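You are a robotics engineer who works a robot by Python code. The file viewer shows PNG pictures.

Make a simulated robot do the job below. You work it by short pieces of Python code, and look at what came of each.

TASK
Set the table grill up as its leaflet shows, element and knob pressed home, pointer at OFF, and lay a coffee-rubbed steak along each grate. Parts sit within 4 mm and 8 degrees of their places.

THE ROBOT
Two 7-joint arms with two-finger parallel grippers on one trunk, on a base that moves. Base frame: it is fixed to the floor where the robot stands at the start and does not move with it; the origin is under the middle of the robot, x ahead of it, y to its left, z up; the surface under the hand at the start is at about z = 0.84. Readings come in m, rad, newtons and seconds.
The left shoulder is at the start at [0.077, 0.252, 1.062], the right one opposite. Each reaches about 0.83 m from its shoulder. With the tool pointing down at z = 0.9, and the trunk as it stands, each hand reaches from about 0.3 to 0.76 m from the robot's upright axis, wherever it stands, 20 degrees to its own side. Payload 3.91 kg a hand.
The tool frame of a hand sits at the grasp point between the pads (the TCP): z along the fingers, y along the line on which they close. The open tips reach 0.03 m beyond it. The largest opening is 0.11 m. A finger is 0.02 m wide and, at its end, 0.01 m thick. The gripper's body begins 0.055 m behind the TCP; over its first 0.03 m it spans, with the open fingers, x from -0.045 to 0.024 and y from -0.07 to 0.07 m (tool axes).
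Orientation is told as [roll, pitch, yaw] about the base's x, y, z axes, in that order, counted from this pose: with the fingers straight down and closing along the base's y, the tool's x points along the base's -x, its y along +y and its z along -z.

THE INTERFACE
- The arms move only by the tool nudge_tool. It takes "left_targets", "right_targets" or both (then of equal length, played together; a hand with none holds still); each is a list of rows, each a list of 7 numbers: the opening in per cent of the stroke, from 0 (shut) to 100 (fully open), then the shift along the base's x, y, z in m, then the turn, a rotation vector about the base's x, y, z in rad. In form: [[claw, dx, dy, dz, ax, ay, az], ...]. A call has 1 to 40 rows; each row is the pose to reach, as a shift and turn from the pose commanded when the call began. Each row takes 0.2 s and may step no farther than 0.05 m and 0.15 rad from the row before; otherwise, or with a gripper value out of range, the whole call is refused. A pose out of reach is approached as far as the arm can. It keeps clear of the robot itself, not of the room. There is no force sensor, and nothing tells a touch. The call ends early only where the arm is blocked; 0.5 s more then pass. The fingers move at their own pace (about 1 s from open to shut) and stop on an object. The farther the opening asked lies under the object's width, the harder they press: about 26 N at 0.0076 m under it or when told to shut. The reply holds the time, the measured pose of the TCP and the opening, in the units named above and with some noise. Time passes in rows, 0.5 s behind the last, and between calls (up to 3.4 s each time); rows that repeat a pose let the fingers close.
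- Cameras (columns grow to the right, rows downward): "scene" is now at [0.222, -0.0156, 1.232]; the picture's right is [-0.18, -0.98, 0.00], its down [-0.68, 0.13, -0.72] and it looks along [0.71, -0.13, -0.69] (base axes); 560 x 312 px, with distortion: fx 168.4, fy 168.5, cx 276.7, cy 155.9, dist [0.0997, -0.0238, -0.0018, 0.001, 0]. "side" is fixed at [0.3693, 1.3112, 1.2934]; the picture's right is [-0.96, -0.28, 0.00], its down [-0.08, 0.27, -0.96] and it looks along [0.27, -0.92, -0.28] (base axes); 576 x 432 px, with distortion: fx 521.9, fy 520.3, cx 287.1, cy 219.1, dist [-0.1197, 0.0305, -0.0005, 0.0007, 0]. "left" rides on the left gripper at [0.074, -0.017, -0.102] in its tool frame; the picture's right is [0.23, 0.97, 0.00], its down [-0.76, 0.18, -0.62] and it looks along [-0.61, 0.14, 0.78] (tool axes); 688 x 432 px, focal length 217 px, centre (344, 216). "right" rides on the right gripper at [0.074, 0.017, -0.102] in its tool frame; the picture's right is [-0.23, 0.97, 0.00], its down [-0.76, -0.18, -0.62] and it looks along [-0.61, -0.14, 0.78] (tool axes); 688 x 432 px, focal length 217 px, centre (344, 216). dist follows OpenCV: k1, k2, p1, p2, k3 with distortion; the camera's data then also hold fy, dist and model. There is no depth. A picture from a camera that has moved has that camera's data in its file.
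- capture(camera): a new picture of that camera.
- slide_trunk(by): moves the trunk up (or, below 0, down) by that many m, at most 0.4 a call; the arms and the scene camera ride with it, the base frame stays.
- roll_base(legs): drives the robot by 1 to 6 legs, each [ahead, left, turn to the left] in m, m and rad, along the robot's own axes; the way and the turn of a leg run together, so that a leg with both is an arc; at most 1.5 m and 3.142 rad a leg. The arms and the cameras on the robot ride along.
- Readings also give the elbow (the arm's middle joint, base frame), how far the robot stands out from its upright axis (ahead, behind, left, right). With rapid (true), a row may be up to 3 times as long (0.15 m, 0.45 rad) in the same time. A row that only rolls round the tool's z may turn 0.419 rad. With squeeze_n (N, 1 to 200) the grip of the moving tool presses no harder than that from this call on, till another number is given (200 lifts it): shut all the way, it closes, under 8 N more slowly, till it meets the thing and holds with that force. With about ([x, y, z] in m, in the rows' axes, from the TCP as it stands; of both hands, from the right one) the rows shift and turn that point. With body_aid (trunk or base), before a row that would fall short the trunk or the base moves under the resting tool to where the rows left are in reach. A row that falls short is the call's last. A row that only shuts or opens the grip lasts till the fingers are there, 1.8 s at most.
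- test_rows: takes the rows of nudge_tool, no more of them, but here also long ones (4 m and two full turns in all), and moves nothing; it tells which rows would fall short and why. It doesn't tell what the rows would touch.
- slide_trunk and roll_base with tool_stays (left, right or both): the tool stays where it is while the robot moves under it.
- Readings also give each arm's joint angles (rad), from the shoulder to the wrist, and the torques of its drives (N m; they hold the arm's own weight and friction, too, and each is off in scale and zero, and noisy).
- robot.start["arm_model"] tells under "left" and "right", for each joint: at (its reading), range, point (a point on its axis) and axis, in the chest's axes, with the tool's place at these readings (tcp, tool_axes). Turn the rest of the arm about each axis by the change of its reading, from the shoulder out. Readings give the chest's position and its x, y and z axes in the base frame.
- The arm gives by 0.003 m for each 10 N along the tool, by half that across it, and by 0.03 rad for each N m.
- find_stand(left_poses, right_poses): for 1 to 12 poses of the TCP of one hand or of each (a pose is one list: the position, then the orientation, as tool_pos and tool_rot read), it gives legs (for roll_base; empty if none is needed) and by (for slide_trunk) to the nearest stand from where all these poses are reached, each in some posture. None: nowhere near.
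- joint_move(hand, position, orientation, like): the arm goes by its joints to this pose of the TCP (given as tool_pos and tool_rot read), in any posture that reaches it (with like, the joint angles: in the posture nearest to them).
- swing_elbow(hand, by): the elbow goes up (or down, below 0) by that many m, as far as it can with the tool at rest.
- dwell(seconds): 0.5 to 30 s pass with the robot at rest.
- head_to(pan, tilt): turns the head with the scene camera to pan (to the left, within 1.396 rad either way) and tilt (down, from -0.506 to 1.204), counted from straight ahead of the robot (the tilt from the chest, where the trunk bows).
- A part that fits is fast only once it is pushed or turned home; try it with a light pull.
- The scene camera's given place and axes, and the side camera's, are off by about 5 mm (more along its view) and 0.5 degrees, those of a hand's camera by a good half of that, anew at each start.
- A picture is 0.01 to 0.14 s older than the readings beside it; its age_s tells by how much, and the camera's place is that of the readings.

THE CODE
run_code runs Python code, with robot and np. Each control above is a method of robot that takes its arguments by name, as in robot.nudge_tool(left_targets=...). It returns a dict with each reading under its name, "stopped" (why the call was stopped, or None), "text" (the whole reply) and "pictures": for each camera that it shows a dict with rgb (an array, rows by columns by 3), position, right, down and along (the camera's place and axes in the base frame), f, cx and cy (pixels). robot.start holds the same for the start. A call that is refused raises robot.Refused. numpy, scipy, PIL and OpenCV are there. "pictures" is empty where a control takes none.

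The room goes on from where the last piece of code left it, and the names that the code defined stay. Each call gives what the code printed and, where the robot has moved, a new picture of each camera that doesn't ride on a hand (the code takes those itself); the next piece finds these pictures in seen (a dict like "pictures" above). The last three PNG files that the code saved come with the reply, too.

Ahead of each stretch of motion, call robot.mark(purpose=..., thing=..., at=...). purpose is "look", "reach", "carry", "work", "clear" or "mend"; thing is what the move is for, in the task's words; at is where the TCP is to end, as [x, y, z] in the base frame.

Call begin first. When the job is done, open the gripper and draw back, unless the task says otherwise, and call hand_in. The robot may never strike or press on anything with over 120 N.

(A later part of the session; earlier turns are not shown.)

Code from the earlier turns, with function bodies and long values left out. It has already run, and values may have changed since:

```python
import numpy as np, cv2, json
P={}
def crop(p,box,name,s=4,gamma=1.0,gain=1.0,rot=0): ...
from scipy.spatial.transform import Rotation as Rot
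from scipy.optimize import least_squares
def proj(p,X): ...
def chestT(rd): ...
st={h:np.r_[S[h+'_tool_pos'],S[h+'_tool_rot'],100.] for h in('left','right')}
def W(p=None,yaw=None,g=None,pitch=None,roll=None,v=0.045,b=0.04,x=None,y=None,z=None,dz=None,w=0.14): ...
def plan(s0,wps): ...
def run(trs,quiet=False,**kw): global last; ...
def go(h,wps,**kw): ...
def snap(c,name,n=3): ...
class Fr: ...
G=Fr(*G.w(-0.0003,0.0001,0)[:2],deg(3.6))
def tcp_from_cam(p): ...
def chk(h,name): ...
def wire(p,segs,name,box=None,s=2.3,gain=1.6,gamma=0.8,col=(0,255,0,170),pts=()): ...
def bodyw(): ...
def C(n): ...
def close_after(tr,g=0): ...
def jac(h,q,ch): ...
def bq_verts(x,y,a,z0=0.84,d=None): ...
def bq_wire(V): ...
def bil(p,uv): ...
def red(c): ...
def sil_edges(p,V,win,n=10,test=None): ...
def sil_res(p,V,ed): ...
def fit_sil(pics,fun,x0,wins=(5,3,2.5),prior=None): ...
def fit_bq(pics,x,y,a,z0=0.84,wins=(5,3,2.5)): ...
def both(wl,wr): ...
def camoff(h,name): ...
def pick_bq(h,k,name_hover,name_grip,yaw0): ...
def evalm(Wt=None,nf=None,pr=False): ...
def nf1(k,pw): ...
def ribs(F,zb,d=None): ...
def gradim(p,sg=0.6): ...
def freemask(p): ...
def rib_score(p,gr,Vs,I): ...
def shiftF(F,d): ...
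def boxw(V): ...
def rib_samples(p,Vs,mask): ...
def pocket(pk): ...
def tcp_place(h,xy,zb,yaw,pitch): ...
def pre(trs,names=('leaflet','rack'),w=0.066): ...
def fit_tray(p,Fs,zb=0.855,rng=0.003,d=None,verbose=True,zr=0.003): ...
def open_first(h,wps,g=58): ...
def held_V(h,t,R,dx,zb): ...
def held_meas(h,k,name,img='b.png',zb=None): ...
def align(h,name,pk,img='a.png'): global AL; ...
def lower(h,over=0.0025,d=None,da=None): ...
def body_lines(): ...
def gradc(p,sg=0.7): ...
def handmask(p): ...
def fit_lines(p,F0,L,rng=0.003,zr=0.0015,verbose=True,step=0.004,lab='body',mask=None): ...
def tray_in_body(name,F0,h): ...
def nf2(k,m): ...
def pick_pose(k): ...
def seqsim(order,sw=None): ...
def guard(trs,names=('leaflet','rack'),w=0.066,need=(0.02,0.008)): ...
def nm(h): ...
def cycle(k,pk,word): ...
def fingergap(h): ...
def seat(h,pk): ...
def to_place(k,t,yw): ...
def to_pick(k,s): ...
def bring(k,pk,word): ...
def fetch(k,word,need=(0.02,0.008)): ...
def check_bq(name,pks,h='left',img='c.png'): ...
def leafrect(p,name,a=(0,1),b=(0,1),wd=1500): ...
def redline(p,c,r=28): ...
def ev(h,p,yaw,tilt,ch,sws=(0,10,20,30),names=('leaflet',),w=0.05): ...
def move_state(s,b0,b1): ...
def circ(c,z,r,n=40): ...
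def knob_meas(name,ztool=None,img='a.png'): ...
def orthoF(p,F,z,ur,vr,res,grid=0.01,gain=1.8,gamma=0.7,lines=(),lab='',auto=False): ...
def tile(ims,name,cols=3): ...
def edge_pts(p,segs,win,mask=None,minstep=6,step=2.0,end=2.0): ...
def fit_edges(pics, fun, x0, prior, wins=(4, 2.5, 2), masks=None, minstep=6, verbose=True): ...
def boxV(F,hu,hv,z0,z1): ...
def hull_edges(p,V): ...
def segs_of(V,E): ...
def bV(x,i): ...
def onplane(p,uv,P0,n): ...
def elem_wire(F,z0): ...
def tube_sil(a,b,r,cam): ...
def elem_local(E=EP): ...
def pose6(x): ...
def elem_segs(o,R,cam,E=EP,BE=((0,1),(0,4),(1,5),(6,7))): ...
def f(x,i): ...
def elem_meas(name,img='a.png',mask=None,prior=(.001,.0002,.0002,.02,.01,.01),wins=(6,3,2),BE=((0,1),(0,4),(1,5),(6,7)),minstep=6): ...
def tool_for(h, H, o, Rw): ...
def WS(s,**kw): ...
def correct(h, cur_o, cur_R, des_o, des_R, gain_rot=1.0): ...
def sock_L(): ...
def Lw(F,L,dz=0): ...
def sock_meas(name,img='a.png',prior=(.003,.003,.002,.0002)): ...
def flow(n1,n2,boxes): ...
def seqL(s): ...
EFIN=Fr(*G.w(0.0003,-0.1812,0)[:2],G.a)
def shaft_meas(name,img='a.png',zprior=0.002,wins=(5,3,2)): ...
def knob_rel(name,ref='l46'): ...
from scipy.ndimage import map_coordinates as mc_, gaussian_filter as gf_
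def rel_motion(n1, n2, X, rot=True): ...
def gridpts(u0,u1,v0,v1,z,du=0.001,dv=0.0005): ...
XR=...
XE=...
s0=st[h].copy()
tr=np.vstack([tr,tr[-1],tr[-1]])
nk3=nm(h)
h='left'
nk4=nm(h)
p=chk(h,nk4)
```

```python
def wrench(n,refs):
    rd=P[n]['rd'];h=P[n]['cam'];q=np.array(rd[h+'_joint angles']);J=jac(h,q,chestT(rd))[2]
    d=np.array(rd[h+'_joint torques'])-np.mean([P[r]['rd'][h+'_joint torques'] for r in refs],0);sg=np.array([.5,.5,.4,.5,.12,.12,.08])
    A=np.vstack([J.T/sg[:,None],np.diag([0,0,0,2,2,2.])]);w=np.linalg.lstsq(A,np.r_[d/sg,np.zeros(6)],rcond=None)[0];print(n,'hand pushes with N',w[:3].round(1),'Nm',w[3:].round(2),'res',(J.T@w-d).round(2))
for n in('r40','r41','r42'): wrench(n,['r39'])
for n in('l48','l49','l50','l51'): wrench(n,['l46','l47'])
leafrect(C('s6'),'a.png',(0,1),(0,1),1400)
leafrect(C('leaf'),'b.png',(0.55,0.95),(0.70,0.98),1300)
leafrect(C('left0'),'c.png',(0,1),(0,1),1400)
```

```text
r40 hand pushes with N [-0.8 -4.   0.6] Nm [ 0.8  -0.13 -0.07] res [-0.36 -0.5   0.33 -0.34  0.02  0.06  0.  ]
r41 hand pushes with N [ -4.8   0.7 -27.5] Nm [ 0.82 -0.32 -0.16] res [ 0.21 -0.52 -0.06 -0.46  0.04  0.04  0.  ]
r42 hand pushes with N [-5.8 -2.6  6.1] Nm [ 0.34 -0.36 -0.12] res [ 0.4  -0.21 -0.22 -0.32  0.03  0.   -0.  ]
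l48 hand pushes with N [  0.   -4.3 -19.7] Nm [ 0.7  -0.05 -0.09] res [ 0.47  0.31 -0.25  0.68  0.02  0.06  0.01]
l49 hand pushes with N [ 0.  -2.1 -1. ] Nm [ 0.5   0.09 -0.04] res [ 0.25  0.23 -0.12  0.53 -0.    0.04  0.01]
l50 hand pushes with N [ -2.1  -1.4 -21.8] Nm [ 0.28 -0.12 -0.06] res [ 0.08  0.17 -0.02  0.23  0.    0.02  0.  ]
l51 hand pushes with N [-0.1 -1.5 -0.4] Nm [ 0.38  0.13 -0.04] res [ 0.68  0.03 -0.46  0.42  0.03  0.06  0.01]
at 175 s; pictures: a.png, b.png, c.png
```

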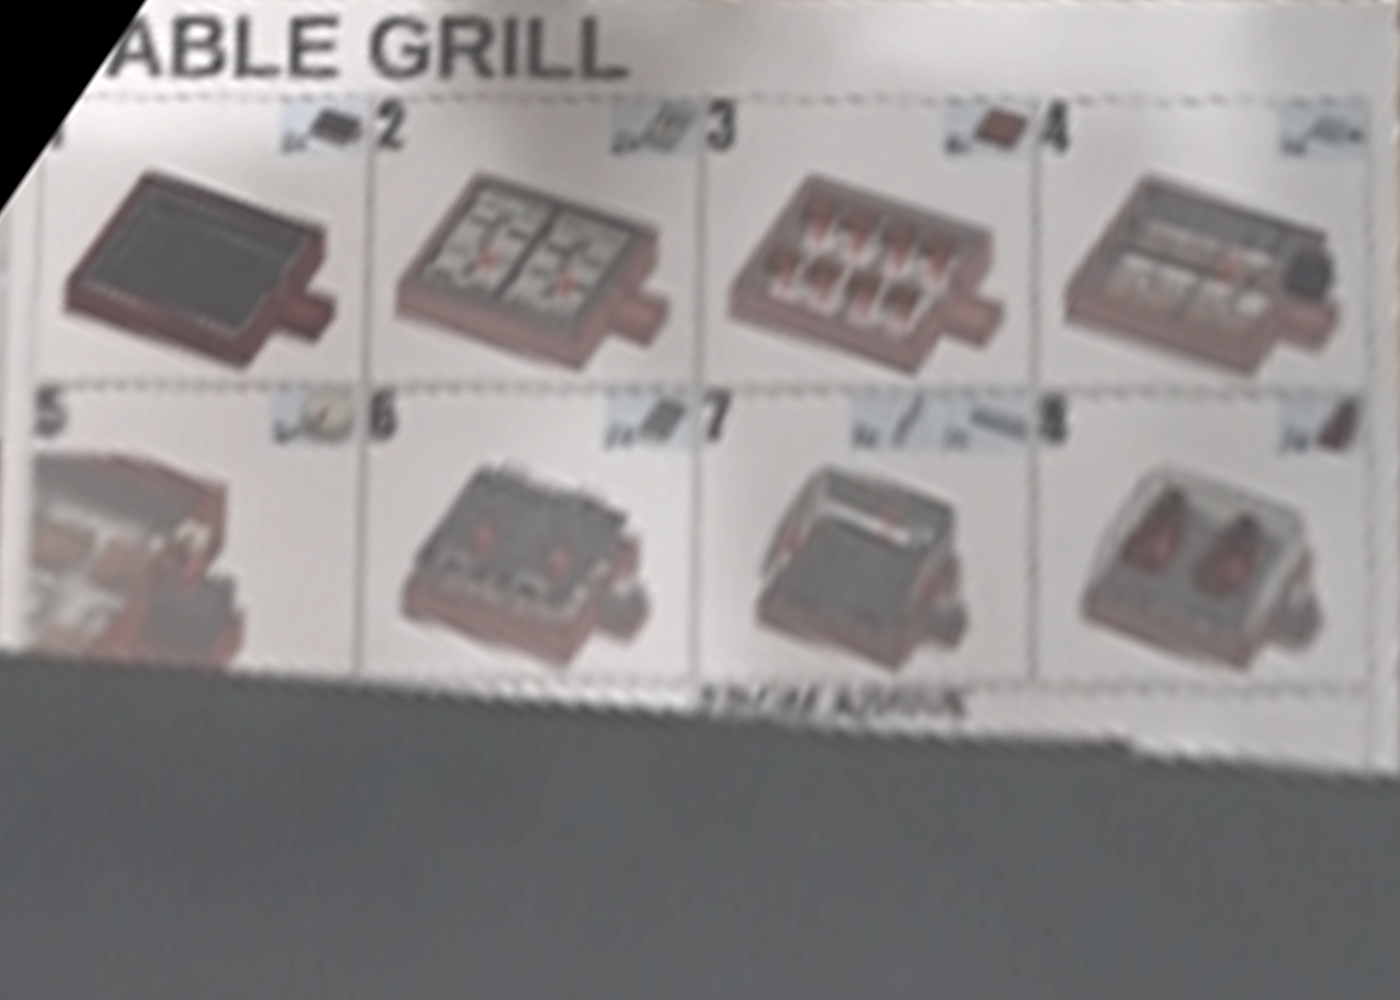

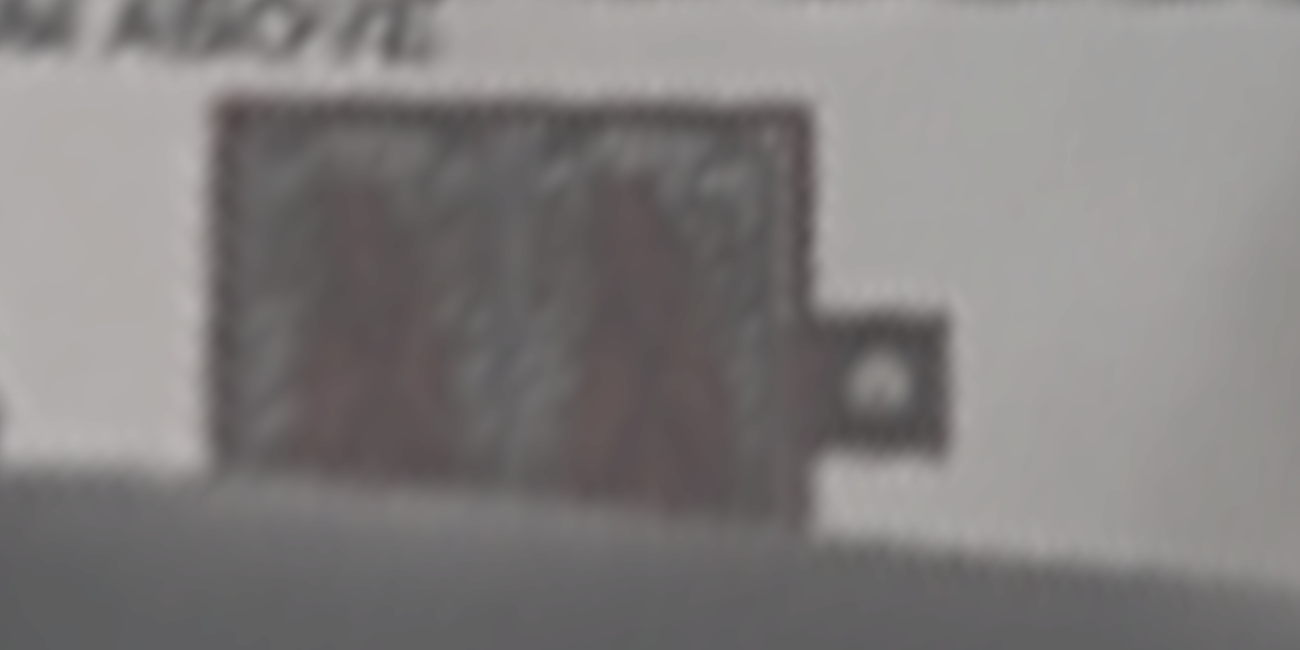

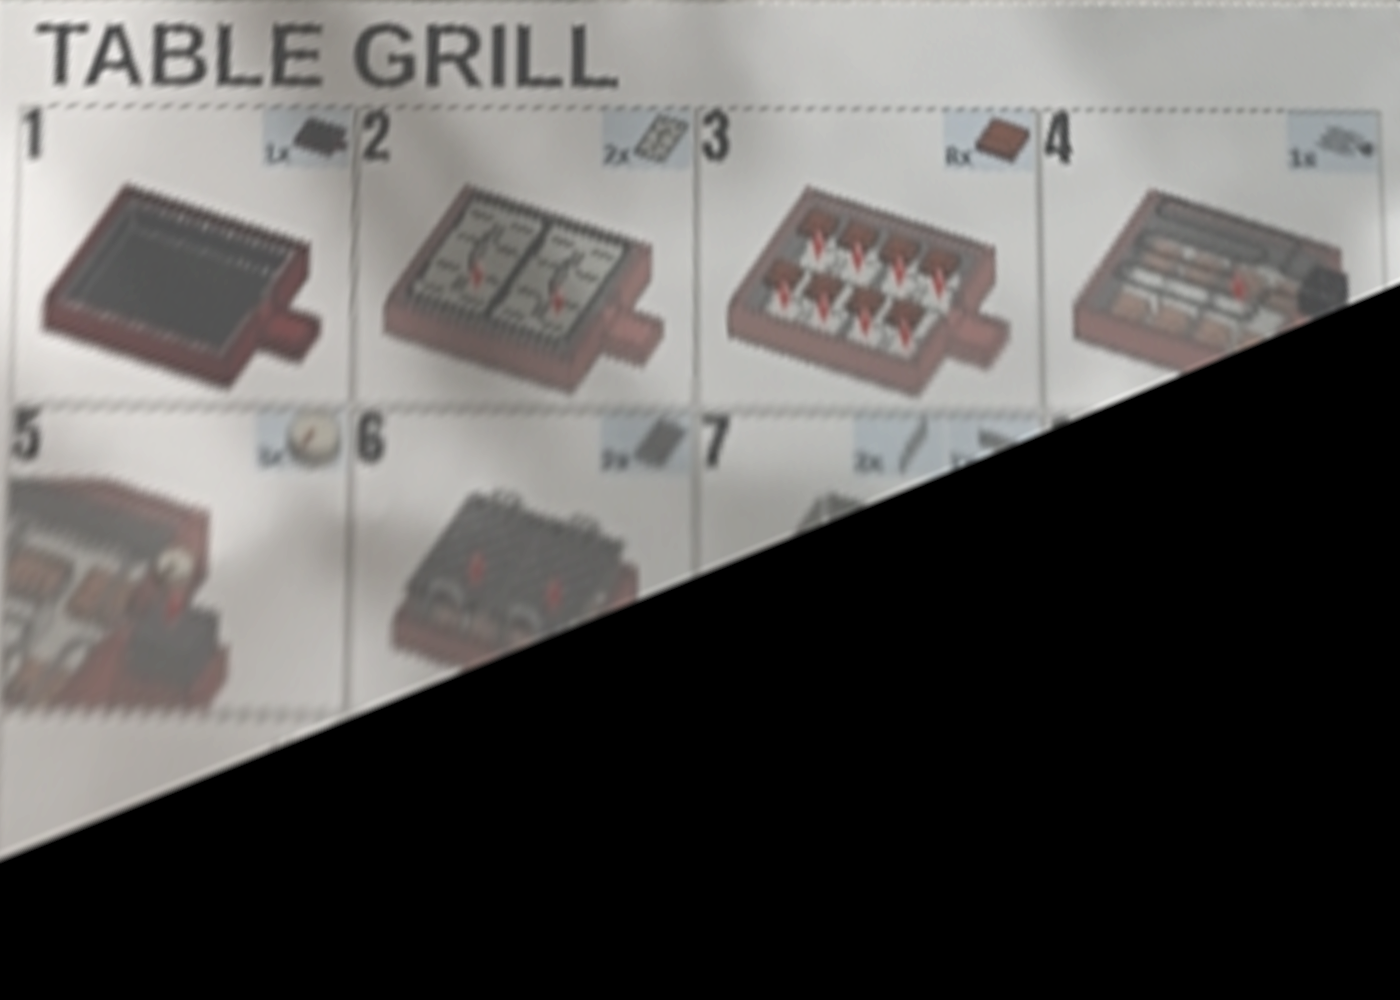

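```python
h='left';s0=st[h].copy()
tr=plan(s0,[W(z=0.9475,v=0.003)]);tr=np.vstack([tr,tr[-1]]);s=tr[-1].copy();s[2]=0.9525;tr=np.vstack([tr,s])
run({h:tr});nk5=nm(h);chk(h,nk5);wrench(nk5,['l46','l47']);rel_motion('l48',nk5,XR)
s=st[h].copy();tr=np.vstack([s,s,plan(s,[W(z=0.9605,v=0.003)])])
run({h:tr},squeeze_n=2);nk6=nm(h);p=chk(h,nk6);wrench(nk6,['l46','l47']);rel_motion(nk5,nk6,XR);flow(nk5,nk6,{'pointer':(315,178,345,198)})
crop(C(nk5),(285,115,400,215),'a.png',11,0.7,2.6);crop(p,(285,115,400,215),'b.png',11,0.7,2.6)
```

```text
left pos [0.417, -0.2816, 0.9541] rot [  0.1  17.  -87.3] w 0.031 err mm [-0.3 -0.5  1.6] 
   q [ 1.614 -0.152 -1.841  1.361  1.649 -1.574  0.403] elbow [0.4993, -0.0501, 1.2161] sw 8 tq [15.67, 0.31, 6.94, 1.29, -0.13, -0.03, 0.04]
t 176.7 stopped None base [0.1258, -0.0772, -0.415] chest [0.1169, -0.0718, 1.2596] [0.9086, -0.3943, -0.138]
{"left joints allow a turn about the tool's z of": [3.316, -2.618]}
l52 tcp by camera [0.4181, -0.2815, 0.9554] [ -0.03  17.02 -87.24] minus cmd mm [ 0.8 -0.4  2.9]
l52 hand pushes with N [ 0.6 -2.2 -5.7] Nm [ 0.34  0.12 -0.02] res [ 0.36  0.09 -0.23  0.38  0.01  0.04  0.01]
l48 -> l52 hand moved mm [ 0.33 -0.04 -1.78] deg [-0.13 -0.09 -0.02] rms 0.014 13086
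left pos [0.417, -0.2821, 0.9607] rot [  0.1  17.  -87.3] w 0.0318 err mm [-0.3 -1.   0.2] 
   q [ 1.625 -0.148 -1.829  1.372  1.656 -1.585  0.408] elbow [0.5023, -0.0474, 1.2218] sw 8 tq [18.08, 0.41, 8.18, 2.05, 0.14, -0.43, 0.04]
t 178.2 stopped None base [0.1258, -0.0771, -0.415] chest [0.117, -0.0721, 1.2597] [0.9086, -0.3942, -0.1377]
{"left joints allow a turn about the tool's z of": [3.316, -2.618]}
l53 tcp by camera [0.4166, -0.2805, 0.9608] [ -0.12  16.99 -87.2 ] minus cmd mm [-0.7  0.6  0.3]
l53 hand pushes with N [0.1 0.2 1. ] Nm [ 0.02  0.08 -0.03] res [-0.07  0.02  0.05  0.05 -0.01 -0.    0.  ]
l52 -> l53 hand moved mm [-0.39 -0.19  6.92] deg [ 0.06  0.03 -0.01] rms 0.023 13068
  l52 l53 pointer [-0.26 -0.05] cc 0.99
at 178 s; pictures: scene, side, a.png, b.png
```

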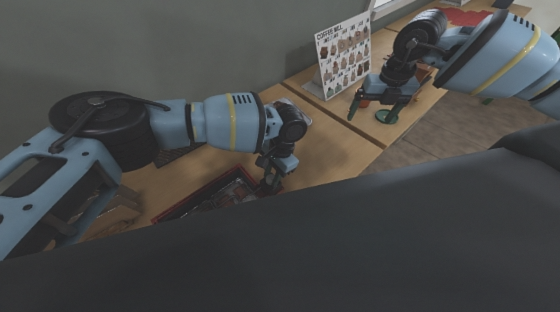

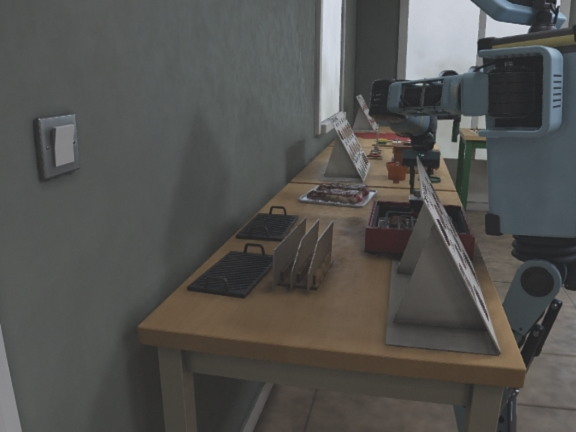

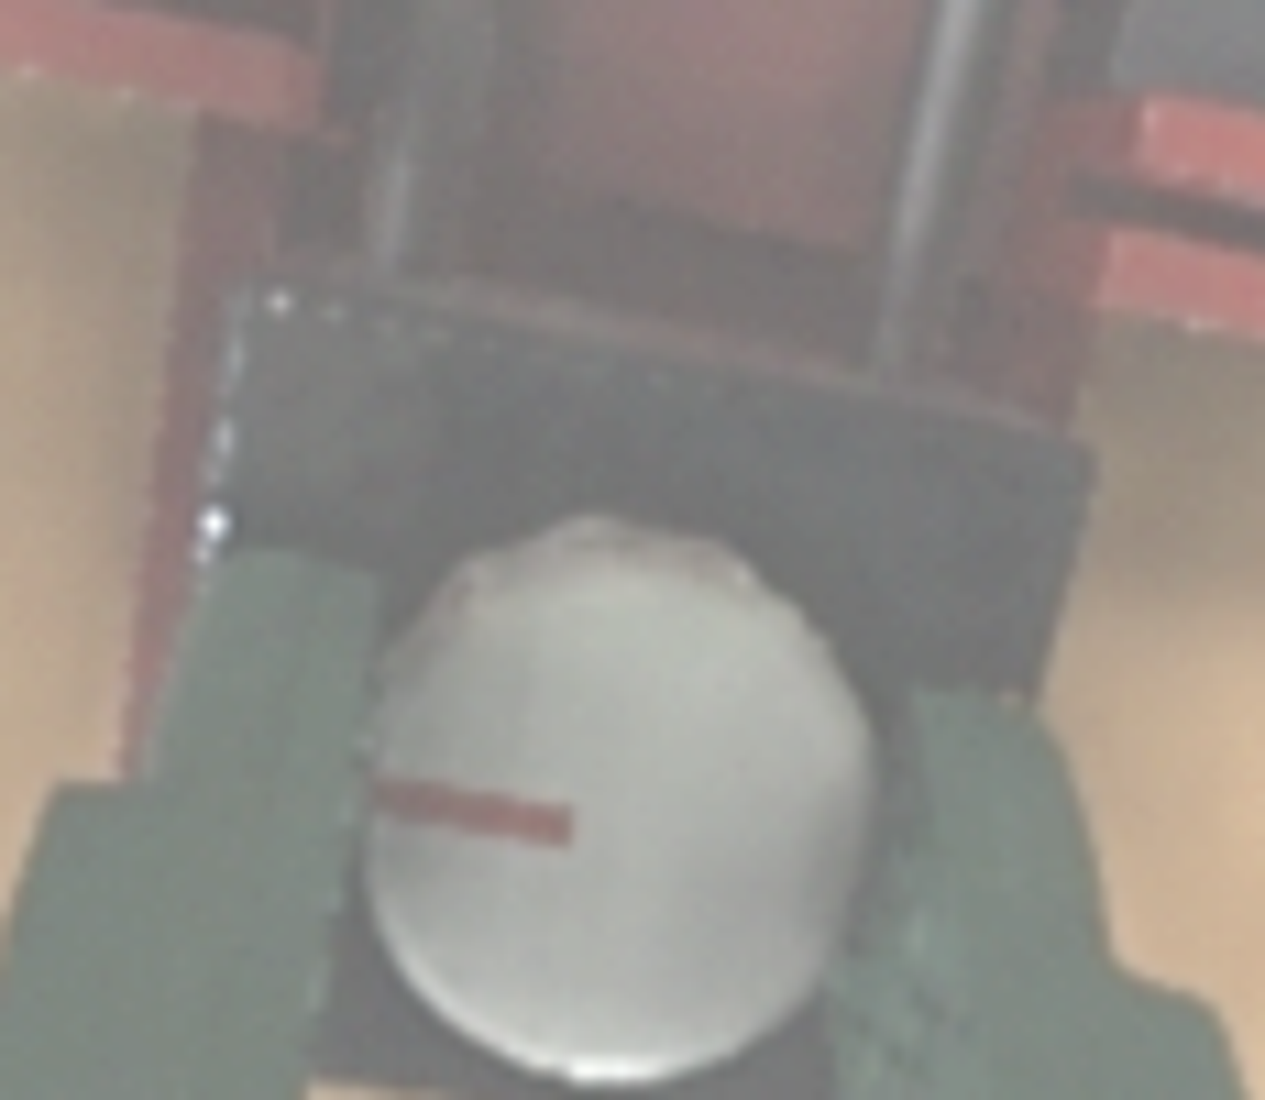

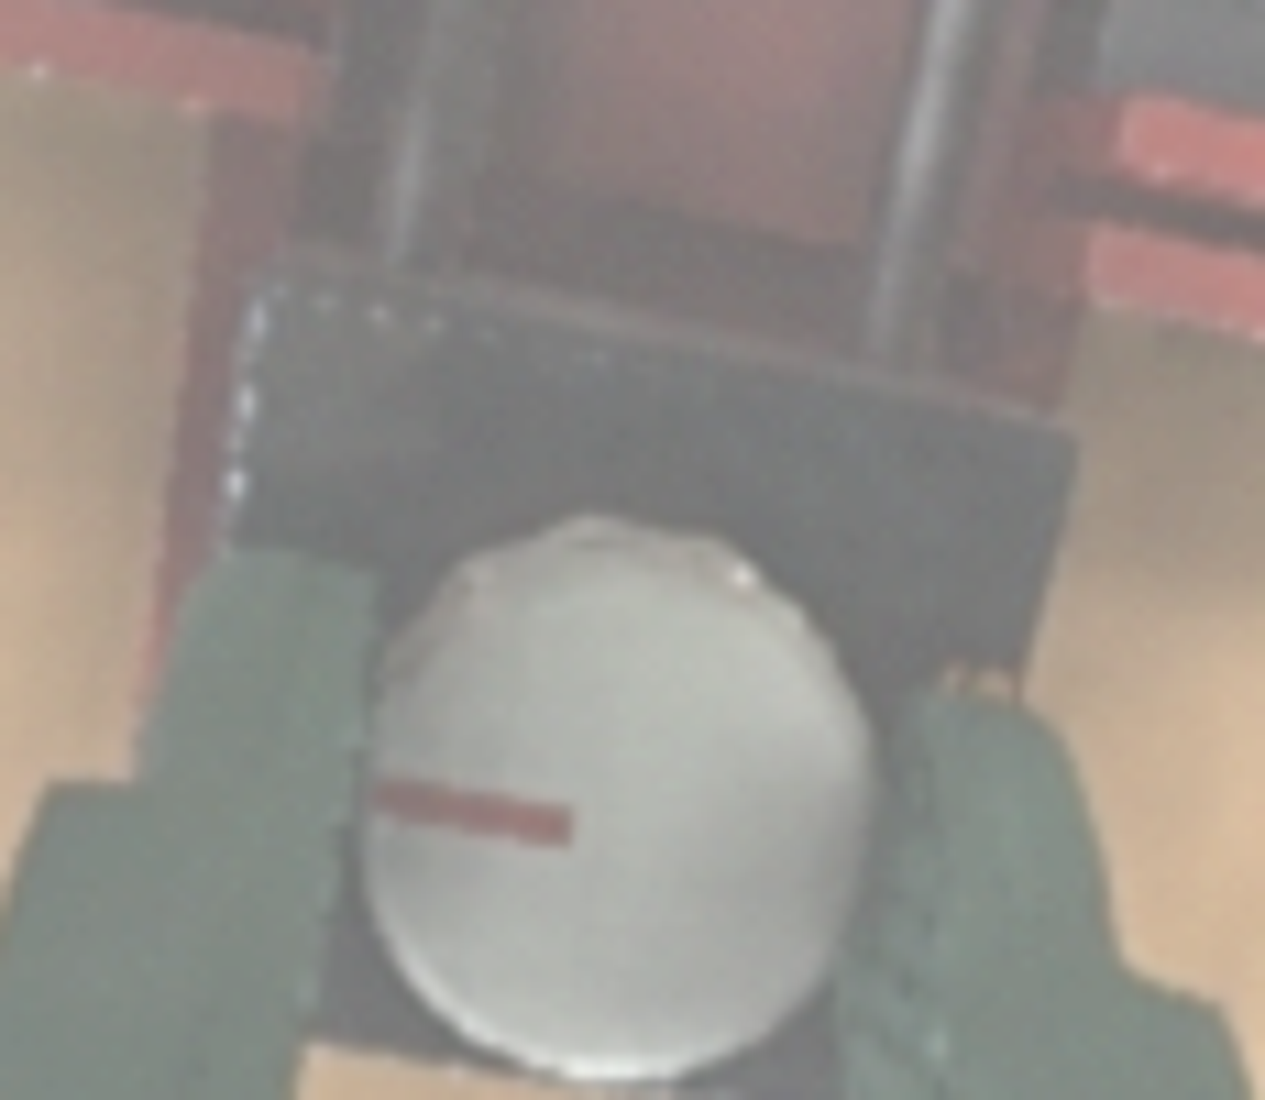

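```python
p=C('l52');t,R=tcp_from_cam(p);zt=0.9212
tile([orthoF(p,G,zt,(-0.04,0.04),(-0.215,-0.13),0.00011,grid=0.005,gain=2.8,lab='box top'),orthoF(p,G,zt+0.0183+0.0005,(-0.04,0.04),(-0.215,-0.13),0.00011,grid=0.005,gain=1.8,lab='knob top')],'a.png',2)
tile([orthoF(p,G,0.9145,(-0.04,0.04),(-0.215,-0.13),0.00011,grid=0.005,gain=2.8,lab='rim'),orthoF(p,G,0.882,(-0.045,0.035),(-0.215,-0.13),0.00011,grid=0.005,gain=2.8,lab='socket')],'b.png',2)
print(G.l(p['position']))
```

```text
[-0.015 -0.147  1.075]
at 178 s; pictures: a.png, b.png
```

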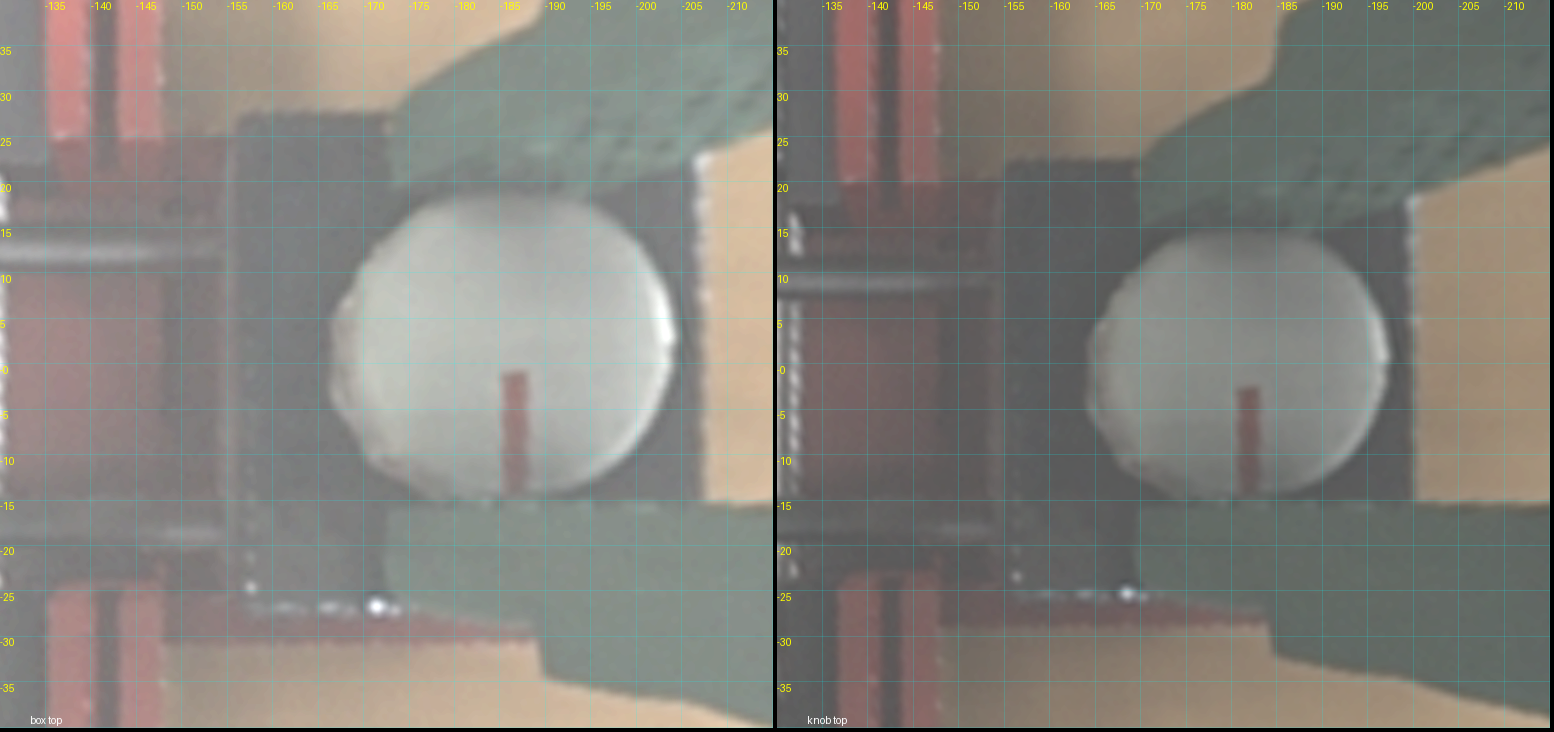

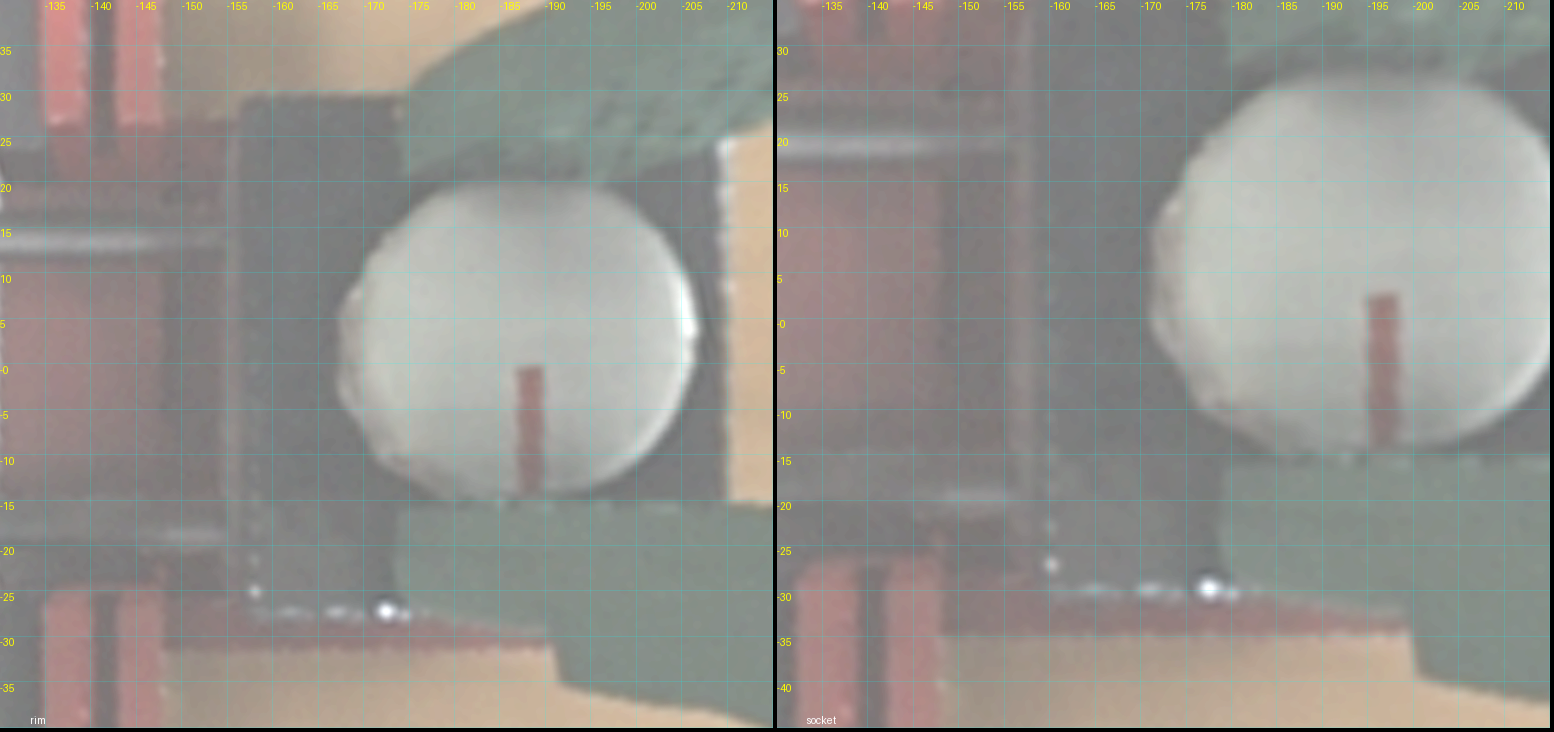

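```python
h='left';s0=st[h].copy();kc=G.w(0,-0.1815,0)[:2]
robot.mark(purpose="mend", thing="knob", at=[float(kc[0]),float(kc[1]),0.970])
t1=plan(s0,[W(z=0.9553,v=0.004)]);s=t1[-1].copy();s[6]=42
t2=plan(s,[W(z=0.968,v=0.012,b=0.004),W((kc[0],kc[1],0.978),pitch=0,yaw=G.a-np.pi/2,v=0.015)])
tr=close_after(np.vstack([t1,s,t2]));t3=plan(tr[-1],[W(z=0.971,v=0.006,b=0.001),W(z=0.957,v=0.004)]);tr=np.vstack([tr,t3,t3[-1]]);print(tr.round(4))
guard({h:tr},w=0.046)
run({h:tr},squeeze_n=200);nk7=nm(h);p=chk(h,nk7);wrench(nk7,['l46','l47','l53'])
Fb=fit_lines(p,G,body_lines(),rng=0.002)
wire(p,elem_wire(EFIN,0.871)+bodyw()+[circ(kc,0.940,0.015)],'a.png',(190,20,490,280),4.4,col=(0,255,0,90),gain=2)
```

```text
[[ 0.417 -0.281  0.959  0.     0.297 -1.525  0.   ]
 [ 0.417 -0.281  0.957  0.     0.297 -1.525  0.   ]
 [ 0.417 -0.281  0.955  0.     0.297 -1.525  0.   ]
 [ 0.417 -0.281  0.955  0.     0.297 -1.525 42.   ]
 [ 0.417 -0.281  0.962  0.     0.297 -1.525 42.   ]
 [ 0.417 -0.279  0.971  0.     0.202 -1.52  42.   ]
 [ 0.417 -0.275  0.976  0.     0.063 -1.512 42.   ]
 [ 0.418 -0.273  0.978  0.     0.    -1.508 42.   ]
 [ 0.418 -0.273  0.978  0.     0.    -1.508  0.   ]
 [ 0.418 -0.273  0.975  0.     0.    -1.508  0.   ]
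 [ 0.418 -0.273  0.97   0.     0.    -1.508  0.   ]
 [ 0.418 -0.273  0.966  0.     0.    -1.508  0.   ]
 [ 0.418 -0.273  0.962  0.     0.    -1.508  0.   ]
 [ 0.418 -0.273  0.959  0.     0.    -1.508  0.   ]
 [ 0.418 -0.273  0.957  0.     0.    -1.508  0.   ]
 [ 0.418 -0.273  0.957  0.     0.    -1.508  0.   ]]
  plan left 16 rows, end sw 7 j2 0.25 err 0  | leaflet 73 upper at [ 0.42 -0.27  0.96] | rack 243 elbow at [ 0.42 -0.27  0.96]
left pos [0.4171, -0.2735, 0.9675] rot [ -0.1   0.1 -86.6] w 0.0 err mm [-0.5 -0.5 10.5] 
   q [ 1.655  0.037 -1.81   1.676  1.491 -1.335  0.555] elbow [0.5322, 0.0006, 1.2305] sw 8 tq [8.19, -0.52, -0.09, 1.34, -0.3, 0.42, 0.1]
t 182.5 stopped None base [0.1259, -0.0771, -0.415] chest [0.1169, -0.0716, 1.2591] [0.9087, -0.3943, -0.1374]
{"left joints allow a turn about the tool's z of": [3.491, -2.443]}
l54 tcp by camera [0.4184, -0.2732, 0.9693] [ -0.02  -0.03 -86.47] minus cmd mm [ 0.8 -0.3 12.3]
l54 hand pushes with N [ -1.2  -4.8 -29.1] Nm [ 0.02 -0.15  0.02] res [ 0.23 -0.01 -0.15 -0.04  0.02  0.02 -0.  ]
  body shift mm [-2.29  0.43] deg 0.22 dz -0.2 score 0.391 (median 0.253) 262
at 183 s; pictures: scene, side, a.png
```

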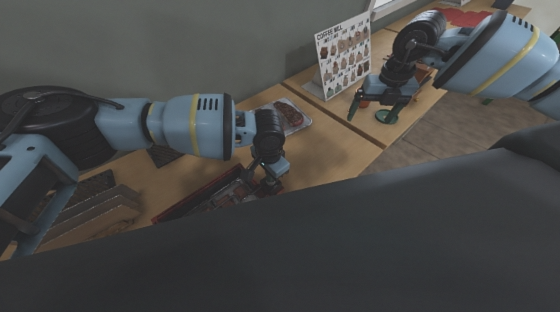

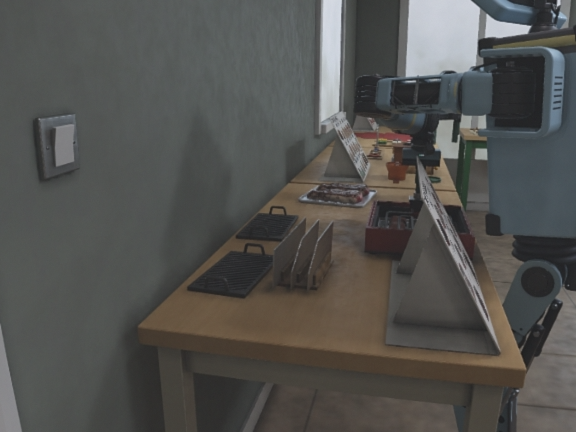

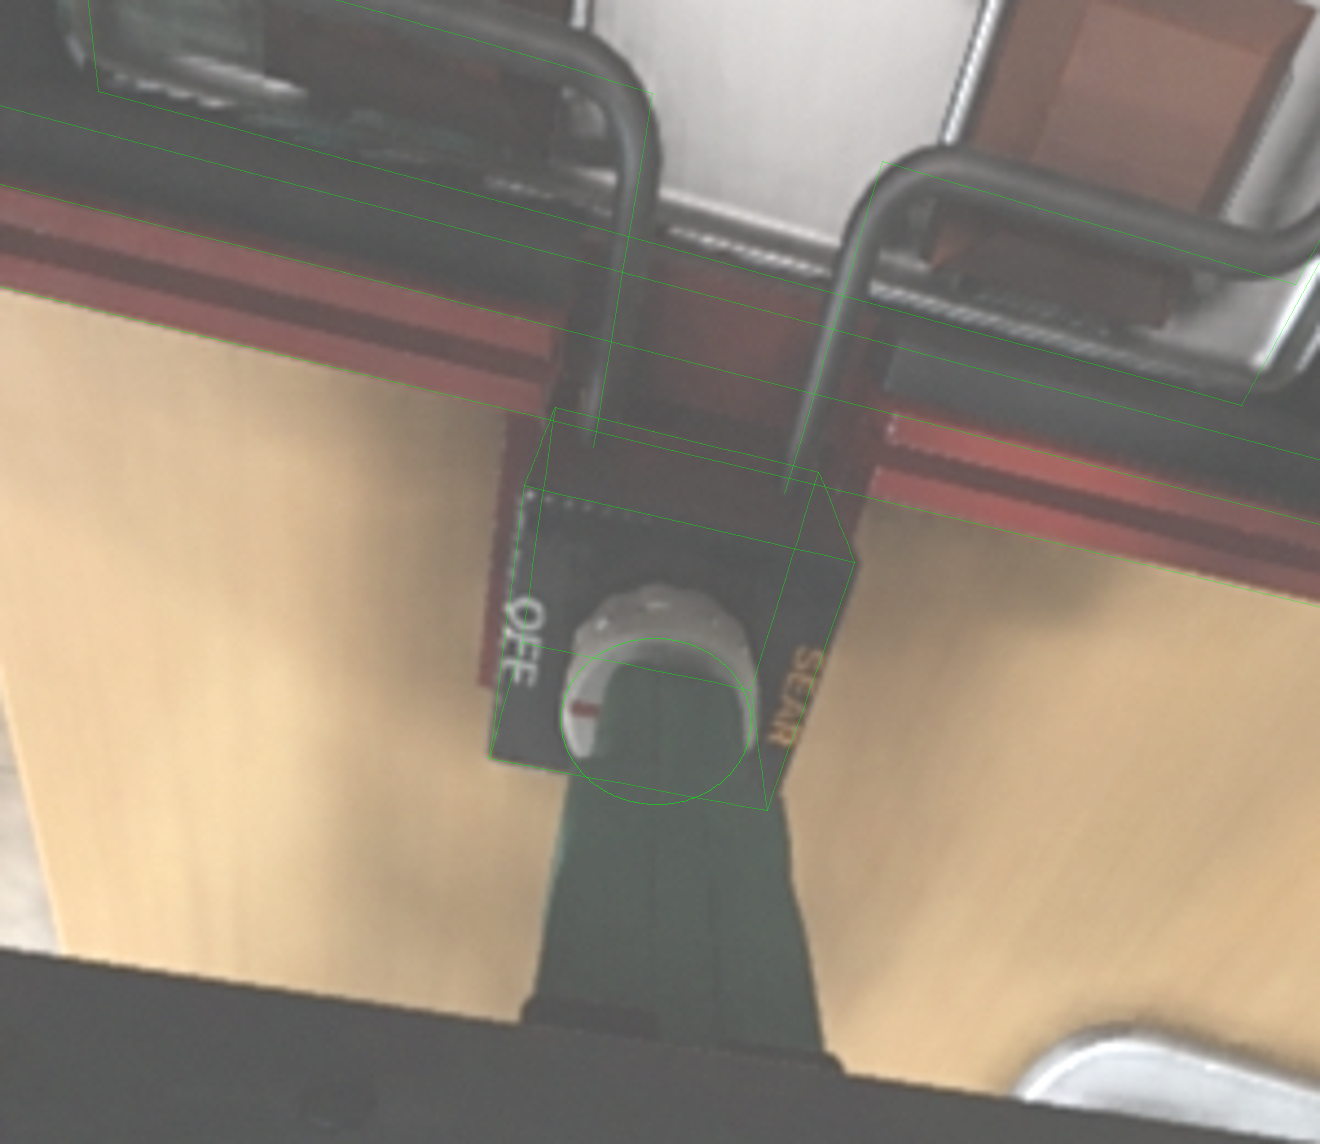

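```python
h='left';snap('side','side11',4)
tr=plan(st[h],[W(z=0.953,v=0.002)]);run({h:tr});nk8=nm(h);p=chk(h,nk8);wrench(nk8,['l46','l47','l53']);rel_motion(nk7,nk8,XR)
snap('side','side12',4)
flow('side10','side11',{'grill':(362,195,420,260),'rack':(265,215,340,295)});flow('side11','side12',{'grill':(362,215,415,260),'rack':(265,215,340,295)})
flow(nk7,nk8,{'OFF':(300,150,318,180),'knob':(318,148,362,172),'table':(420,215,490,260)})
```

```text
left pos [0.4171, -0.2735, 0.9675] rot [ -0.1  -0.2 -86.5] w 0.0 err mm [-0.5 -0.5 14.5] 
   q [ 1.655  0.038 -1.81   1.677  1.489 -1.335  0.555] elbow [0.536, 0.0031, 1.2289] sw 8 tq [4.19, 0.34, -3.02, 0.16, -0.62, 0.39, 0.07]
t 183.4 stopped None base [0.1258, -0.0771, -0.415] chest [0.1166, -0.0715, 1.259] [0.9086, -0.3943, -0.1375]
{"left joints allow a turn about the tool's z of": [3.491, -2.443]}
l55 tcp by camera [0.4169, -0.2733, 0.9692] [ -0.09  -0.21 -86.54] minus cmd mm [-0.7 -0.3 16.2]
l55 hand pushes with N [  0.9  -6.5 -40.2] Nm [ 0.17 -0.02 -0.01] res [ 1.03 -0.16 -0.69  0.12  0.05  0.07  0.  ]
l54 -> l55 hand moved mm [-0.04 -0.04 -0.07] deg [-0.07 -0.02 -0.03] rms 0.011 12476
  side10 side11 grill [-0.39 -0.81] cc 0.63
rack fail
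  side11 side12 grill [0.   0.01] cc 1.00
  side11 side12 rack [-0.   -0.01] cc 1.00
  l54 l55 OFF [ 0.03 -0.04] cc 0.99
  l54 l55 knob [ 0.05 -0.09] cc 0.99
  l54 l55 table [-0.08 -0.31] cc 0.99
at 183 s; pictures: scene, side
```

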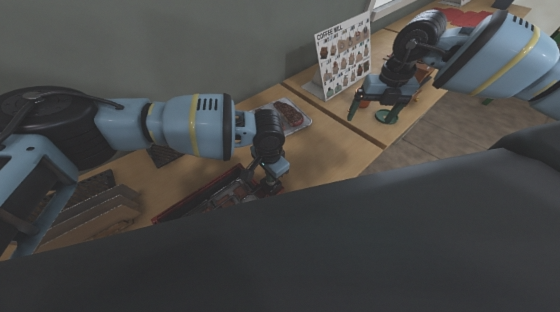

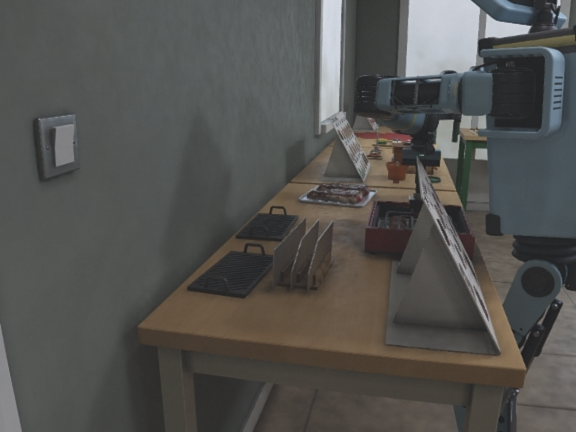

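```python
h='left';s0=st[h].copy()
robot.mark(purpose="work", thing="knob", at=[float(kc[0]),float(kc[1]),0.955])
t1=plan(s0,[W(z=0.973,v=0.01)]);s=t1[-1].copy();s[6]=36
tr=np.vstack([t1,s,plan(s,[W(z=0.955,v=0.01)])]);run({h:tr},quiet=True)
s=st[h].copy();s[6]=0;run({h:np.array([s,s])},squeeze_n=2);nk9=nm(h);chk(h,nk9)
go(h,[W(z=0.960,v=0.003)]);nk10=nm(h);p=chk(h,nk10);wrench(nk10,['l46','l47','l53']);rel_motion(nk9,nk10,XR);flow(nk9,nk10,{'pointer':(315,172,345,196)})
crop(C(nk9),(285,115,400,215),'a.png',11,0.7,2.6);crop(p,(285,115,400,215),'b.png',11,0.7,2.6)
```

```text
left pos [0.4171, -0.2718, 0.9541] rot [ -0.2   0.1 -86.6] w 0.0317 err mm [-0.5  1.2 -0.9] 
   q [ 1.632  0.037 -1.822  1.672  1.466 -1.328  0.557] elbow [0.5314, 0.0063, 1.2215] sw 7 tq [17.1, 0.6, 8.53, 0.91, -0.43, -0.19, 0.05]
t 187.0 stopped None base [0.1258, -0.0771, -0.415] chest [0.1177, -0.0727, 1.2589] [0.9084, -0.3941, -0.1393]
{"left joints allow a turn about the tool's z of": [3.491, -2.443]}
l56 tcp by camera [0.417, -0.2721, 0.9557] [ -0.11   0.12 -86.59] minus cmd mm [-0.6  0.8  0.7]
left pos [0.4185, -0.273, 0.961] rot [ -0.2   0.2 -86.6] w 0.0318 err mm [ 0.9 -0.   1. ] 
   q [ 1.639  0.037 -1.813  1.672  1.475 -1.337  0.555] elbow [0.534, 0.0049, 1.2265] sw 7 tq [18.51, 1.2, 9.02, 2.12, -0.26, -0.23, 0.02]
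t 188.2 stopped None base [0.1259, -0.0771, -0.415] chest [0.118, -0.073, 1.2589] [0.9084, -0.3941, -0.1395]
{"left joints allow a turn about the tool's z of": [3.491, -2.443]}
l57 tcp by camera [0.4184, -0.2729, 0.9615] [ -0.11   0.22 -86.61] minus cmd mm [0.8 0.1 1.5]
l57 hand pushes with N [1.2 0.6 1.8] Nm [-0.38  0.03 -0.06] res [ 0.35 -0.3  -0.23 -0.29  0.03  0.   -0.  ]
l56 -> l57 hand moved mm [ 0.69 -0.79  4.81] deg [ 0.18  0.07 -0.04] rms 0.025 12493
  l56 l57 pointer [ 0.54 -2.55] cc 0.92
at 188 s; pictures: scene, side, a.png, b.png
```

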